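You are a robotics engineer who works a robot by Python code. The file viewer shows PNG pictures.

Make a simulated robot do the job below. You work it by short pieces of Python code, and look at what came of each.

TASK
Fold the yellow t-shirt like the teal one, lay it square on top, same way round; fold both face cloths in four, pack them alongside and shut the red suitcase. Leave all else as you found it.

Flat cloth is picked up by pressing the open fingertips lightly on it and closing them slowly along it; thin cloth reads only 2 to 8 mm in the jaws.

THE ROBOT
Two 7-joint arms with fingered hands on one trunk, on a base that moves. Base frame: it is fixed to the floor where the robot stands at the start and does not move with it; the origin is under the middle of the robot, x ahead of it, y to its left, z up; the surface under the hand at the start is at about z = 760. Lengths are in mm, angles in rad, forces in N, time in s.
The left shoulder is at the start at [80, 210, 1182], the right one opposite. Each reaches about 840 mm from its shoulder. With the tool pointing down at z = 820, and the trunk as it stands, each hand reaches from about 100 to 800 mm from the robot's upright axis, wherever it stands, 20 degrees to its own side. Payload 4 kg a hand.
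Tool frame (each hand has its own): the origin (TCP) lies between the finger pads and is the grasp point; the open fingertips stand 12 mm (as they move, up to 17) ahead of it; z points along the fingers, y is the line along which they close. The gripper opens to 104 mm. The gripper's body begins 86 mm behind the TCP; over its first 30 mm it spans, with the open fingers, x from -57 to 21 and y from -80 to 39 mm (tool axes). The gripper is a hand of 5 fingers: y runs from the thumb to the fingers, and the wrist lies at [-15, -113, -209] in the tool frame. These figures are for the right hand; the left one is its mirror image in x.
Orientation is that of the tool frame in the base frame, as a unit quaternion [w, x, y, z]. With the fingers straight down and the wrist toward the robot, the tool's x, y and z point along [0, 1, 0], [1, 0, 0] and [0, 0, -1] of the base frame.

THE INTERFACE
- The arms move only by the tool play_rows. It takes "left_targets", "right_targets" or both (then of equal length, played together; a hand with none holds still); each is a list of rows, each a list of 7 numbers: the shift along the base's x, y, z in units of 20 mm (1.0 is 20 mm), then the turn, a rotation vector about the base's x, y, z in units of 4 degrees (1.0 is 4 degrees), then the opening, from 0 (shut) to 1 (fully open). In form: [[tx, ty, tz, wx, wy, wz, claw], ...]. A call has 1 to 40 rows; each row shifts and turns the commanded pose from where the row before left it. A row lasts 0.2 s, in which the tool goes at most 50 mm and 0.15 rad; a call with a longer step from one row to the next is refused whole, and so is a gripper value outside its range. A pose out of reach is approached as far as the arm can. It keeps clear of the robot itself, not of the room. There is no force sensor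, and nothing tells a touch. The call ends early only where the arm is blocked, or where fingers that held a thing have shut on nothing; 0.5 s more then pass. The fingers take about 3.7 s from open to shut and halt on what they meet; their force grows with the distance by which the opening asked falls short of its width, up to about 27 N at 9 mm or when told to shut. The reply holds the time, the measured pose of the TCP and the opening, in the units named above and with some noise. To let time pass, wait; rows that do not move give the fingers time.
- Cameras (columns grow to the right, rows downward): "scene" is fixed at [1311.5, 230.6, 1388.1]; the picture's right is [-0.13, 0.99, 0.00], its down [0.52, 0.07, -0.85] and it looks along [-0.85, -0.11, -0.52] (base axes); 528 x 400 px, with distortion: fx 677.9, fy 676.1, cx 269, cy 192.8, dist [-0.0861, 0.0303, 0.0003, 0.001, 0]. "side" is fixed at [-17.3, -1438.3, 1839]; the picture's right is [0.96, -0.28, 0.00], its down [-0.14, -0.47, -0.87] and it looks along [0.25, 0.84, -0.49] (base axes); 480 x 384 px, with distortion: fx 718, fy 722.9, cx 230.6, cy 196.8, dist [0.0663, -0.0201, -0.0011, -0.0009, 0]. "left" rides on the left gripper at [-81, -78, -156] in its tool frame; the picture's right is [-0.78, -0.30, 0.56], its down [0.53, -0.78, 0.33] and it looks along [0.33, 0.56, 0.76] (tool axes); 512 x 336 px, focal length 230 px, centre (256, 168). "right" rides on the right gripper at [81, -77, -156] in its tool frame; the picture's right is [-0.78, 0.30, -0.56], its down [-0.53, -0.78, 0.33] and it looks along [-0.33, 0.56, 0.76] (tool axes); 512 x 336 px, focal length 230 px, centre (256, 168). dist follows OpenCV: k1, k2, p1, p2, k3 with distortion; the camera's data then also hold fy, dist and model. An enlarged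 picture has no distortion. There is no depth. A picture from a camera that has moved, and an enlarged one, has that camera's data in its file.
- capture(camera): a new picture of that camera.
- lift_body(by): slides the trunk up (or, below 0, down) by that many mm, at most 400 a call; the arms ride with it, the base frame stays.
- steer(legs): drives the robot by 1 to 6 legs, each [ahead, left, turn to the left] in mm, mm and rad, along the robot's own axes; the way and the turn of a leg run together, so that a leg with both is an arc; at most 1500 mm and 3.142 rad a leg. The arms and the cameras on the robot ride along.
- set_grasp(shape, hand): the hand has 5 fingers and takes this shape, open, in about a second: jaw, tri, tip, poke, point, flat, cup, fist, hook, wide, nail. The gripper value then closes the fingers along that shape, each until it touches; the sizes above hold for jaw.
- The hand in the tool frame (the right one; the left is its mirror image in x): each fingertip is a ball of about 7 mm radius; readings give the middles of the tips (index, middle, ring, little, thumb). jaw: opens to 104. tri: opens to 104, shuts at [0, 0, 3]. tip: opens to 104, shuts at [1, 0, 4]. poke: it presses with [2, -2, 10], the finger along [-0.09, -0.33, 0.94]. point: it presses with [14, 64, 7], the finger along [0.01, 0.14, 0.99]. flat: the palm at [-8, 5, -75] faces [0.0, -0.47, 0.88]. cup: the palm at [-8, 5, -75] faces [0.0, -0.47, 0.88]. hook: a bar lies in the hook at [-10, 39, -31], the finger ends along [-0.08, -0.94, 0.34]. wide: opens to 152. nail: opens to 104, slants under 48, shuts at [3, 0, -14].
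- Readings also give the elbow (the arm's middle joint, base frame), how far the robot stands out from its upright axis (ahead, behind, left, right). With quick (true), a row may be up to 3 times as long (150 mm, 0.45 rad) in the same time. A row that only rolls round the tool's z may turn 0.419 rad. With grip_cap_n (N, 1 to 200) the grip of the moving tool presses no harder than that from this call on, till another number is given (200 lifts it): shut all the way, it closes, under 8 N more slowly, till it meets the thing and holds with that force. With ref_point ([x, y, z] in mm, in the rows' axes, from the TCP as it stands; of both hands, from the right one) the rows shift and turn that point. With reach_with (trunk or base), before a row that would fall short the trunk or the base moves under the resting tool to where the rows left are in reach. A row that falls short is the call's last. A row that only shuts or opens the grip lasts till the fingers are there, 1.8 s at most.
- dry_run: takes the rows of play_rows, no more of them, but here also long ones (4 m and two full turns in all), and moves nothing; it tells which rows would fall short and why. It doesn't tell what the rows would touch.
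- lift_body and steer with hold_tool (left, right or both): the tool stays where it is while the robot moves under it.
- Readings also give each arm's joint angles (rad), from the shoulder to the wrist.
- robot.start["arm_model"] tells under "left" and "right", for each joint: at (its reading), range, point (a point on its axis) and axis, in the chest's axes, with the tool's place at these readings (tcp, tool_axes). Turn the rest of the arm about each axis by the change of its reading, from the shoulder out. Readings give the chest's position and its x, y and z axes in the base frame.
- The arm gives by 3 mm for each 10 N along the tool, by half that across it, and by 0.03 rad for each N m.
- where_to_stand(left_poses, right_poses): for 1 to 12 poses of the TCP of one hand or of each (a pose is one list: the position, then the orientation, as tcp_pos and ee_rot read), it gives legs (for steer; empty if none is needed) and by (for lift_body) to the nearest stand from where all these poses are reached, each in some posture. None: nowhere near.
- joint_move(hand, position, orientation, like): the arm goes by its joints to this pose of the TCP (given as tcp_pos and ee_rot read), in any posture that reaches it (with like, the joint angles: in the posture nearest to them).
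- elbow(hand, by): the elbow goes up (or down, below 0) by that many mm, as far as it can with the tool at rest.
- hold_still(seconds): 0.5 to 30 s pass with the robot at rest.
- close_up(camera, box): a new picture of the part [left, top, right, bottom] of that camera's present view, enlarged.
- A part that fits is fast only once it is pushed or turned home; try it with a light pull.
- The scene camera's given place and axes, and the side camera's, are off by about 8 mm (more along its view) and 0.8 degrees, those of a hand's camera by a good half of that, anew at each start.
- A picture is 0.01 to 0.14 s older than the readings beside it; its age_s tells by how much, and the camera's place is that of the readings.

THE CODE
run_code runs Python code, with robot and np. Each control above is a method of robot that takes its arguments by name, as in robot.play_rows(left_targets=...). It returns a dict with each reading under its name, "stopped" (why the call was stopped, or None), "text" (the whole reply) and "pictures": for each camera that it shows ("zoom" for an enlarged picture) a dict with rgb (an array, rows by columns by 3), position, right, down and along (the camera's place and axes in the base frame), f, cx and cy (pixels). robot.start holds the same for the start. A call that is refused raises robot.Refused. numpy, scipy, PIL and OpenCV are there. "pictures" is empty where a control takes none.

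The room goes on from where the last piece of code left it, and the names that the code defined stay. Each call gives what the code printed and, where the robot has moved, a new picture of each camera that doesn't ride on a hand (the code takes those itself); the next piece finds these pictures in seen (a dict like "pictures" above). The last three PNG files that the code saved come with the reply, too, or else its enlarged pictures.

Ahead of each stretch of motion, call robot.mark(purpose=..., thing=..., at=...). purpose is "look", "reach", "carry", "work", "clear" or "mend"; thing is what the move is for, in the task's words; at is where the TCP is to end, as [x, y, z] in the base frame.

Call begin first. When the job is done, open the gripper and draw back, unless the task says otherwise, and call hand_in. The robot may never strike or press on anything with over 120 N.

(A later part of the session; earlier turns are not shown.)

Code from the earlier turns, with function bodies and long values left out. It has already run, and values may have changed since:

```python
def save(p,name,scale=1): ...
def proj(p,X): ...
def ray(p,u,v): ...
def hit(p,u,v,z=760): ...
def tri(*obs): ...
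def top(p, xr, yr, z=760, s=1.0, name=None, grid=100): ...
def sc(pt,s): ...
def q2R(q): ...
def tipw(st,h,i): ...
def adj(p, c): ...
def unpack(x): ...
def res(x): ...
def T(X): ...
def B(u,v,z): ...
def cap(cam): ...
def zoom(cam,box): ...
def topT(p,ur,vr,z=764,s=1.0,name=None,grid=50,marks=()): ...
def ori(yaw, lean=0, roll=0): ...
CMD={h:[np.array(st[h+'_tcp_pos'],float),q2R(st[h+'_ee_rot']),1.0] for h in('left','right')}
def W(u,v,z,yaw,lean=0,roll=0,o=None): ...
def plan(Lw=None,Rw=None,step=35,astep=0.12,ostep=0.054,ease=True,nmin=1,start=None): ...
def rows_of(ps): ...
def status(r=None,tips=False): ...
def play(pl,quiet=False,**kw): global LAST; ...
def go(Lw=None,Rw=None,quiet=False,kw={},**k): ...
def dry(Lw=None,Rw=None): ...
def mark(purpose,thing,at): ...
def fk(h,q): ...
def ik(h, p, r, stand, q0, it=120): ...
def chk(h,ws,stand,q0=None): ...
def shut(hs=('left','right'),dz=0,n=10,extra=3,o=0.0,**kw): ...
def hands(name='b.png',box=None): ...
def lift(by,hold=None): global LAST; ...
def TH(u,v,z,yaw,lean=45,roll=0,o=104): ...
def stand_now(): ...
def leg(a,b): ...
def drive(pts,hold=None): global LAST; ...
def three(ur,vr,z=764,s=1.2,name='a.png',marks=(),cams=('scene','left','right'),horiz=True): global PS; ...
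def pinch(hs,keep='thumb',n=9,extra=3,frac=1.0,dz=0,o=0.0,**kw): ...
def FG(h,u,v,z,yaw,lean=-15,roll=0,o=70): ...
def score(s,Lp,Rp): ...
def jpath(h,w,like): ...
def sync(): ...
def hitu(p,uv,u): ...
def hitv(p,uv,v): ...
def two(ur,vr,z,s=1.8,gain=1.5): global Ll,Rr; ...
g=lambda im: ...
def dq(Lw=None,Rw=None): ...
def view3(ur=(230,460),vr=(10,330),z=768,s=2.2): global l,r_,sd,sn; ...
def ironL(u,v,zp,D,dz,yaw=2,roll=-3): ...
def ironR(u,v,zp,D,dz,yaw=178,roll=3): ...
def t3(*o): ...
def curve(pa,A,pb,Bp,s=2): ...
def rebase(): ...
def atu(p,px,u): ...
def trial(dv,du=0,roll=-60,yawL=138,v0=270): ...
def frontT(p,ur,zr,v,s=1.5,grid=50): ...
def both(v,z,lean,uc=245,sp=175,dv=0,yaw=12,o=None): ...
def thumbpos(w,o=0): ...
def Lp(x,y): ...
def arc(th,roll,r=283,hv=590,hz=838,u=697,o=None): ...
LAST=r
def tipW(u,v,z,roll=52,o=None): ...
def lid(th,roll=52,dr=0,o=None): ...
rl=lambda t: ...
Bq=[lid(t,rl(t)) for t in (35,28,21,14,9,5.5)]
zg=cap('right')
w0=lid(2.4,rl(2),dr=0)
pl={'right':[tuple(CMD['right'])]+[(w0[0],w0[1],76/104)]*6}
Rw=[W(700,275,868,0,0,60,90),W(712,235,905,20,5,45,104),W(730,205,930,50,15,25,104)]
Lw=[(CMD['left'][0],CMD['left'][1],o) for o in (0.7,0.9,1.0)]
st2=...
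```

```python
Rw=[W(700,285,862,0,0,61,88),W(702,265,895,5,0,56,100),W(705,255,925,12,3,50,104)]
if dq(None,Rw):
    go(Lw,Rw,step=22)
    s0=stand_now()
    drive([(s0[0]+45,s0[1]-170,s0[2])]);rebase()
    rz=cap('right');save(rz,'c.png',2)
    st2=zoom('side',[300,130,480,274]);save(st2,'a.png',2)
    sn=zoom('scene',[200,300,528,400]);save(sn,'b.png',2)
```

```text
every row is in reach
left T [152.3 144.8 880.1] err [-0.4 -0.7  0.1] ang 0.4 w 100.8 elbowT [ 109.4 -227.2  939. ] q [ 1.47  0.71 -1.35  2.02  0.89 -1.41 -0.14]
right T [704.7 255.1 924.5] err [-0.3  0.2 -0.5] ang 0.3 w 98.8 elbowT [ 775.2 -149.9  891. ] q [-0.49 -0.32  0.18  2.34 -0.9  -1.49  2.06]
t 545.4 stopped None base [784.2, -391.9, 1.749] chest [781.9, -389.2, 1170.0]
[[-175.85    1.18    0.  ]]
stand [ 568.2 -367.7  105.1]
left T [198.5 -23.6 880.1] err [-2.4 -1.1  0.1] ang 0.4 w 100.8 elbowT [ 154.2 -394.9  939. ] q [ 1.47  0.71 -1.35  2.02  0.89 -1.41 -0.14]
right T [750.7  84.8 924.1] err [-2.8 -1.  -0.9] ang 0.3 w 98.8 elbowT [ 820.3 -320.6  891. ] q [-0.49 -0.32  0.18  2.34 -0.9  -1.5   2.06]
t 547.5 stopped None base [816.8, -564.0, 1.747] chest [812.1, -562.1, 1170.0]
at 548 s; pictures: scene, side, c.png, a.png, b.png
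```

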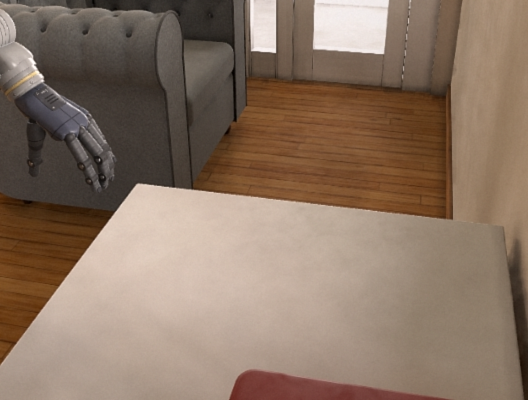

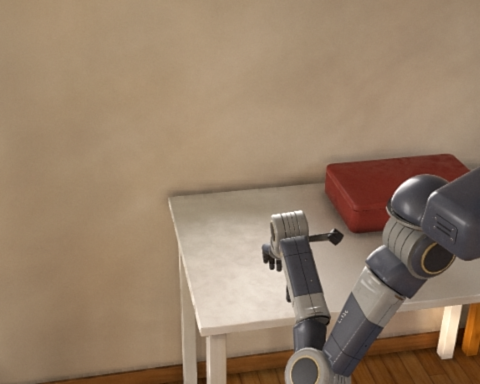

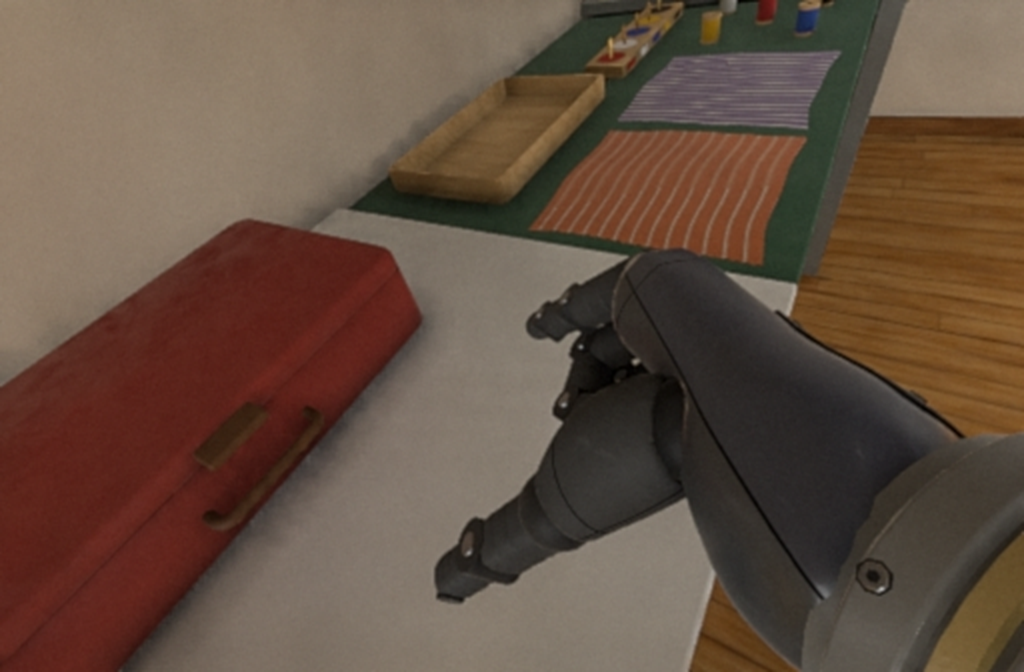

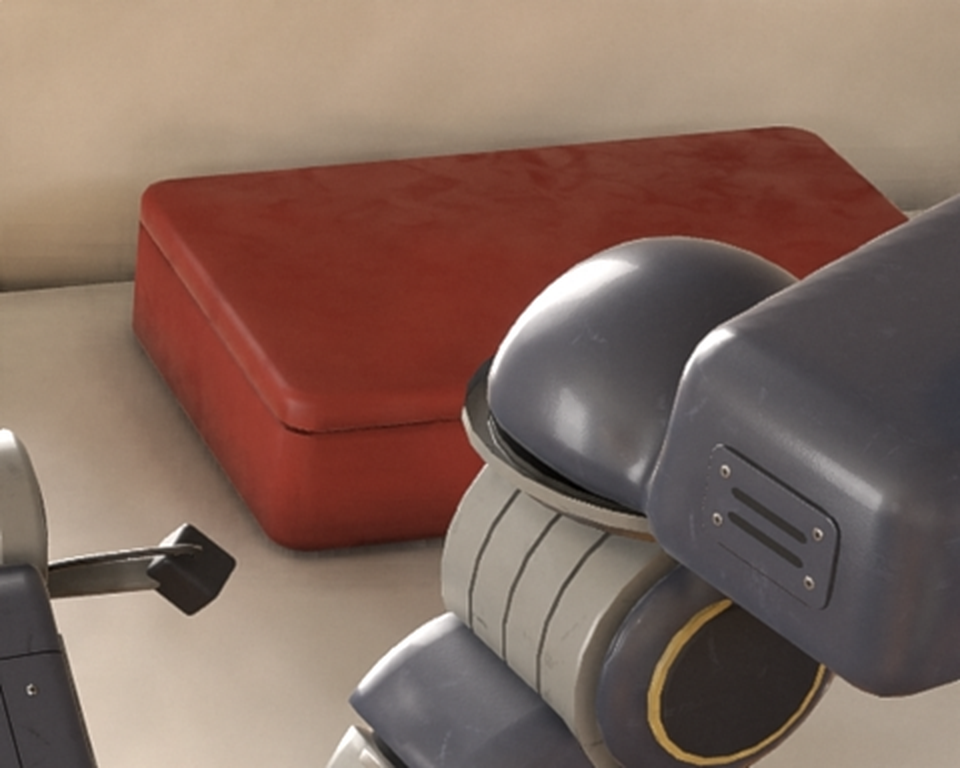

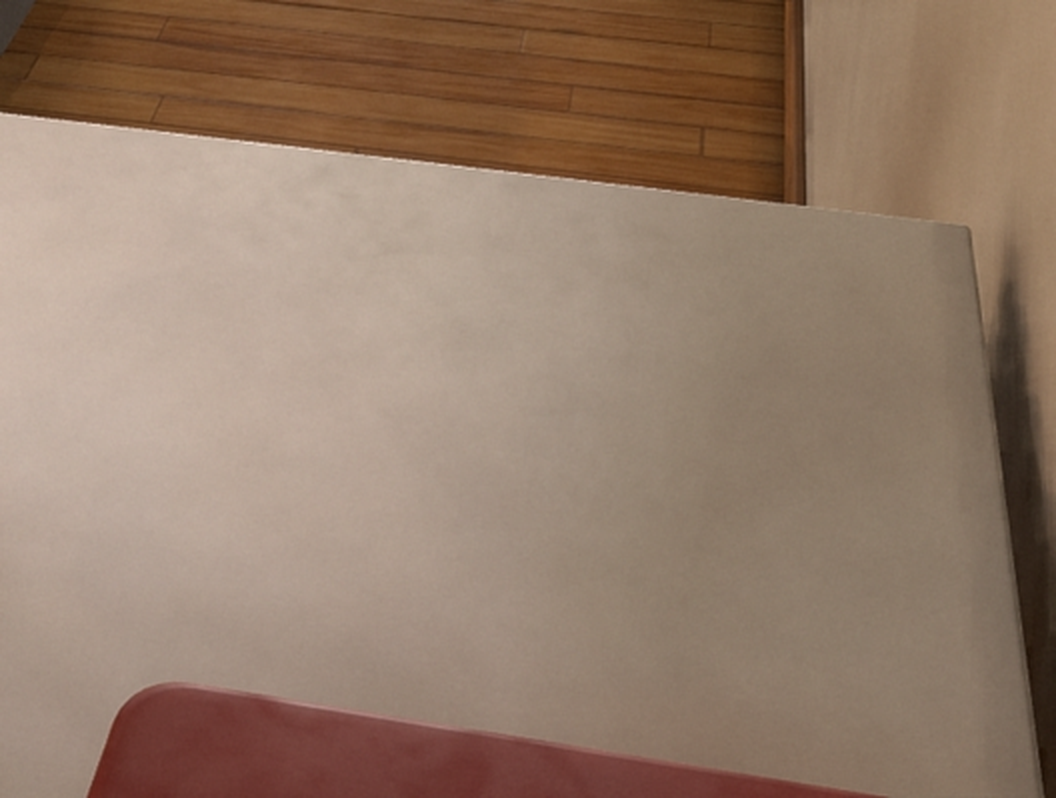

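Request:
hand_in()

```text
Handed in.
```

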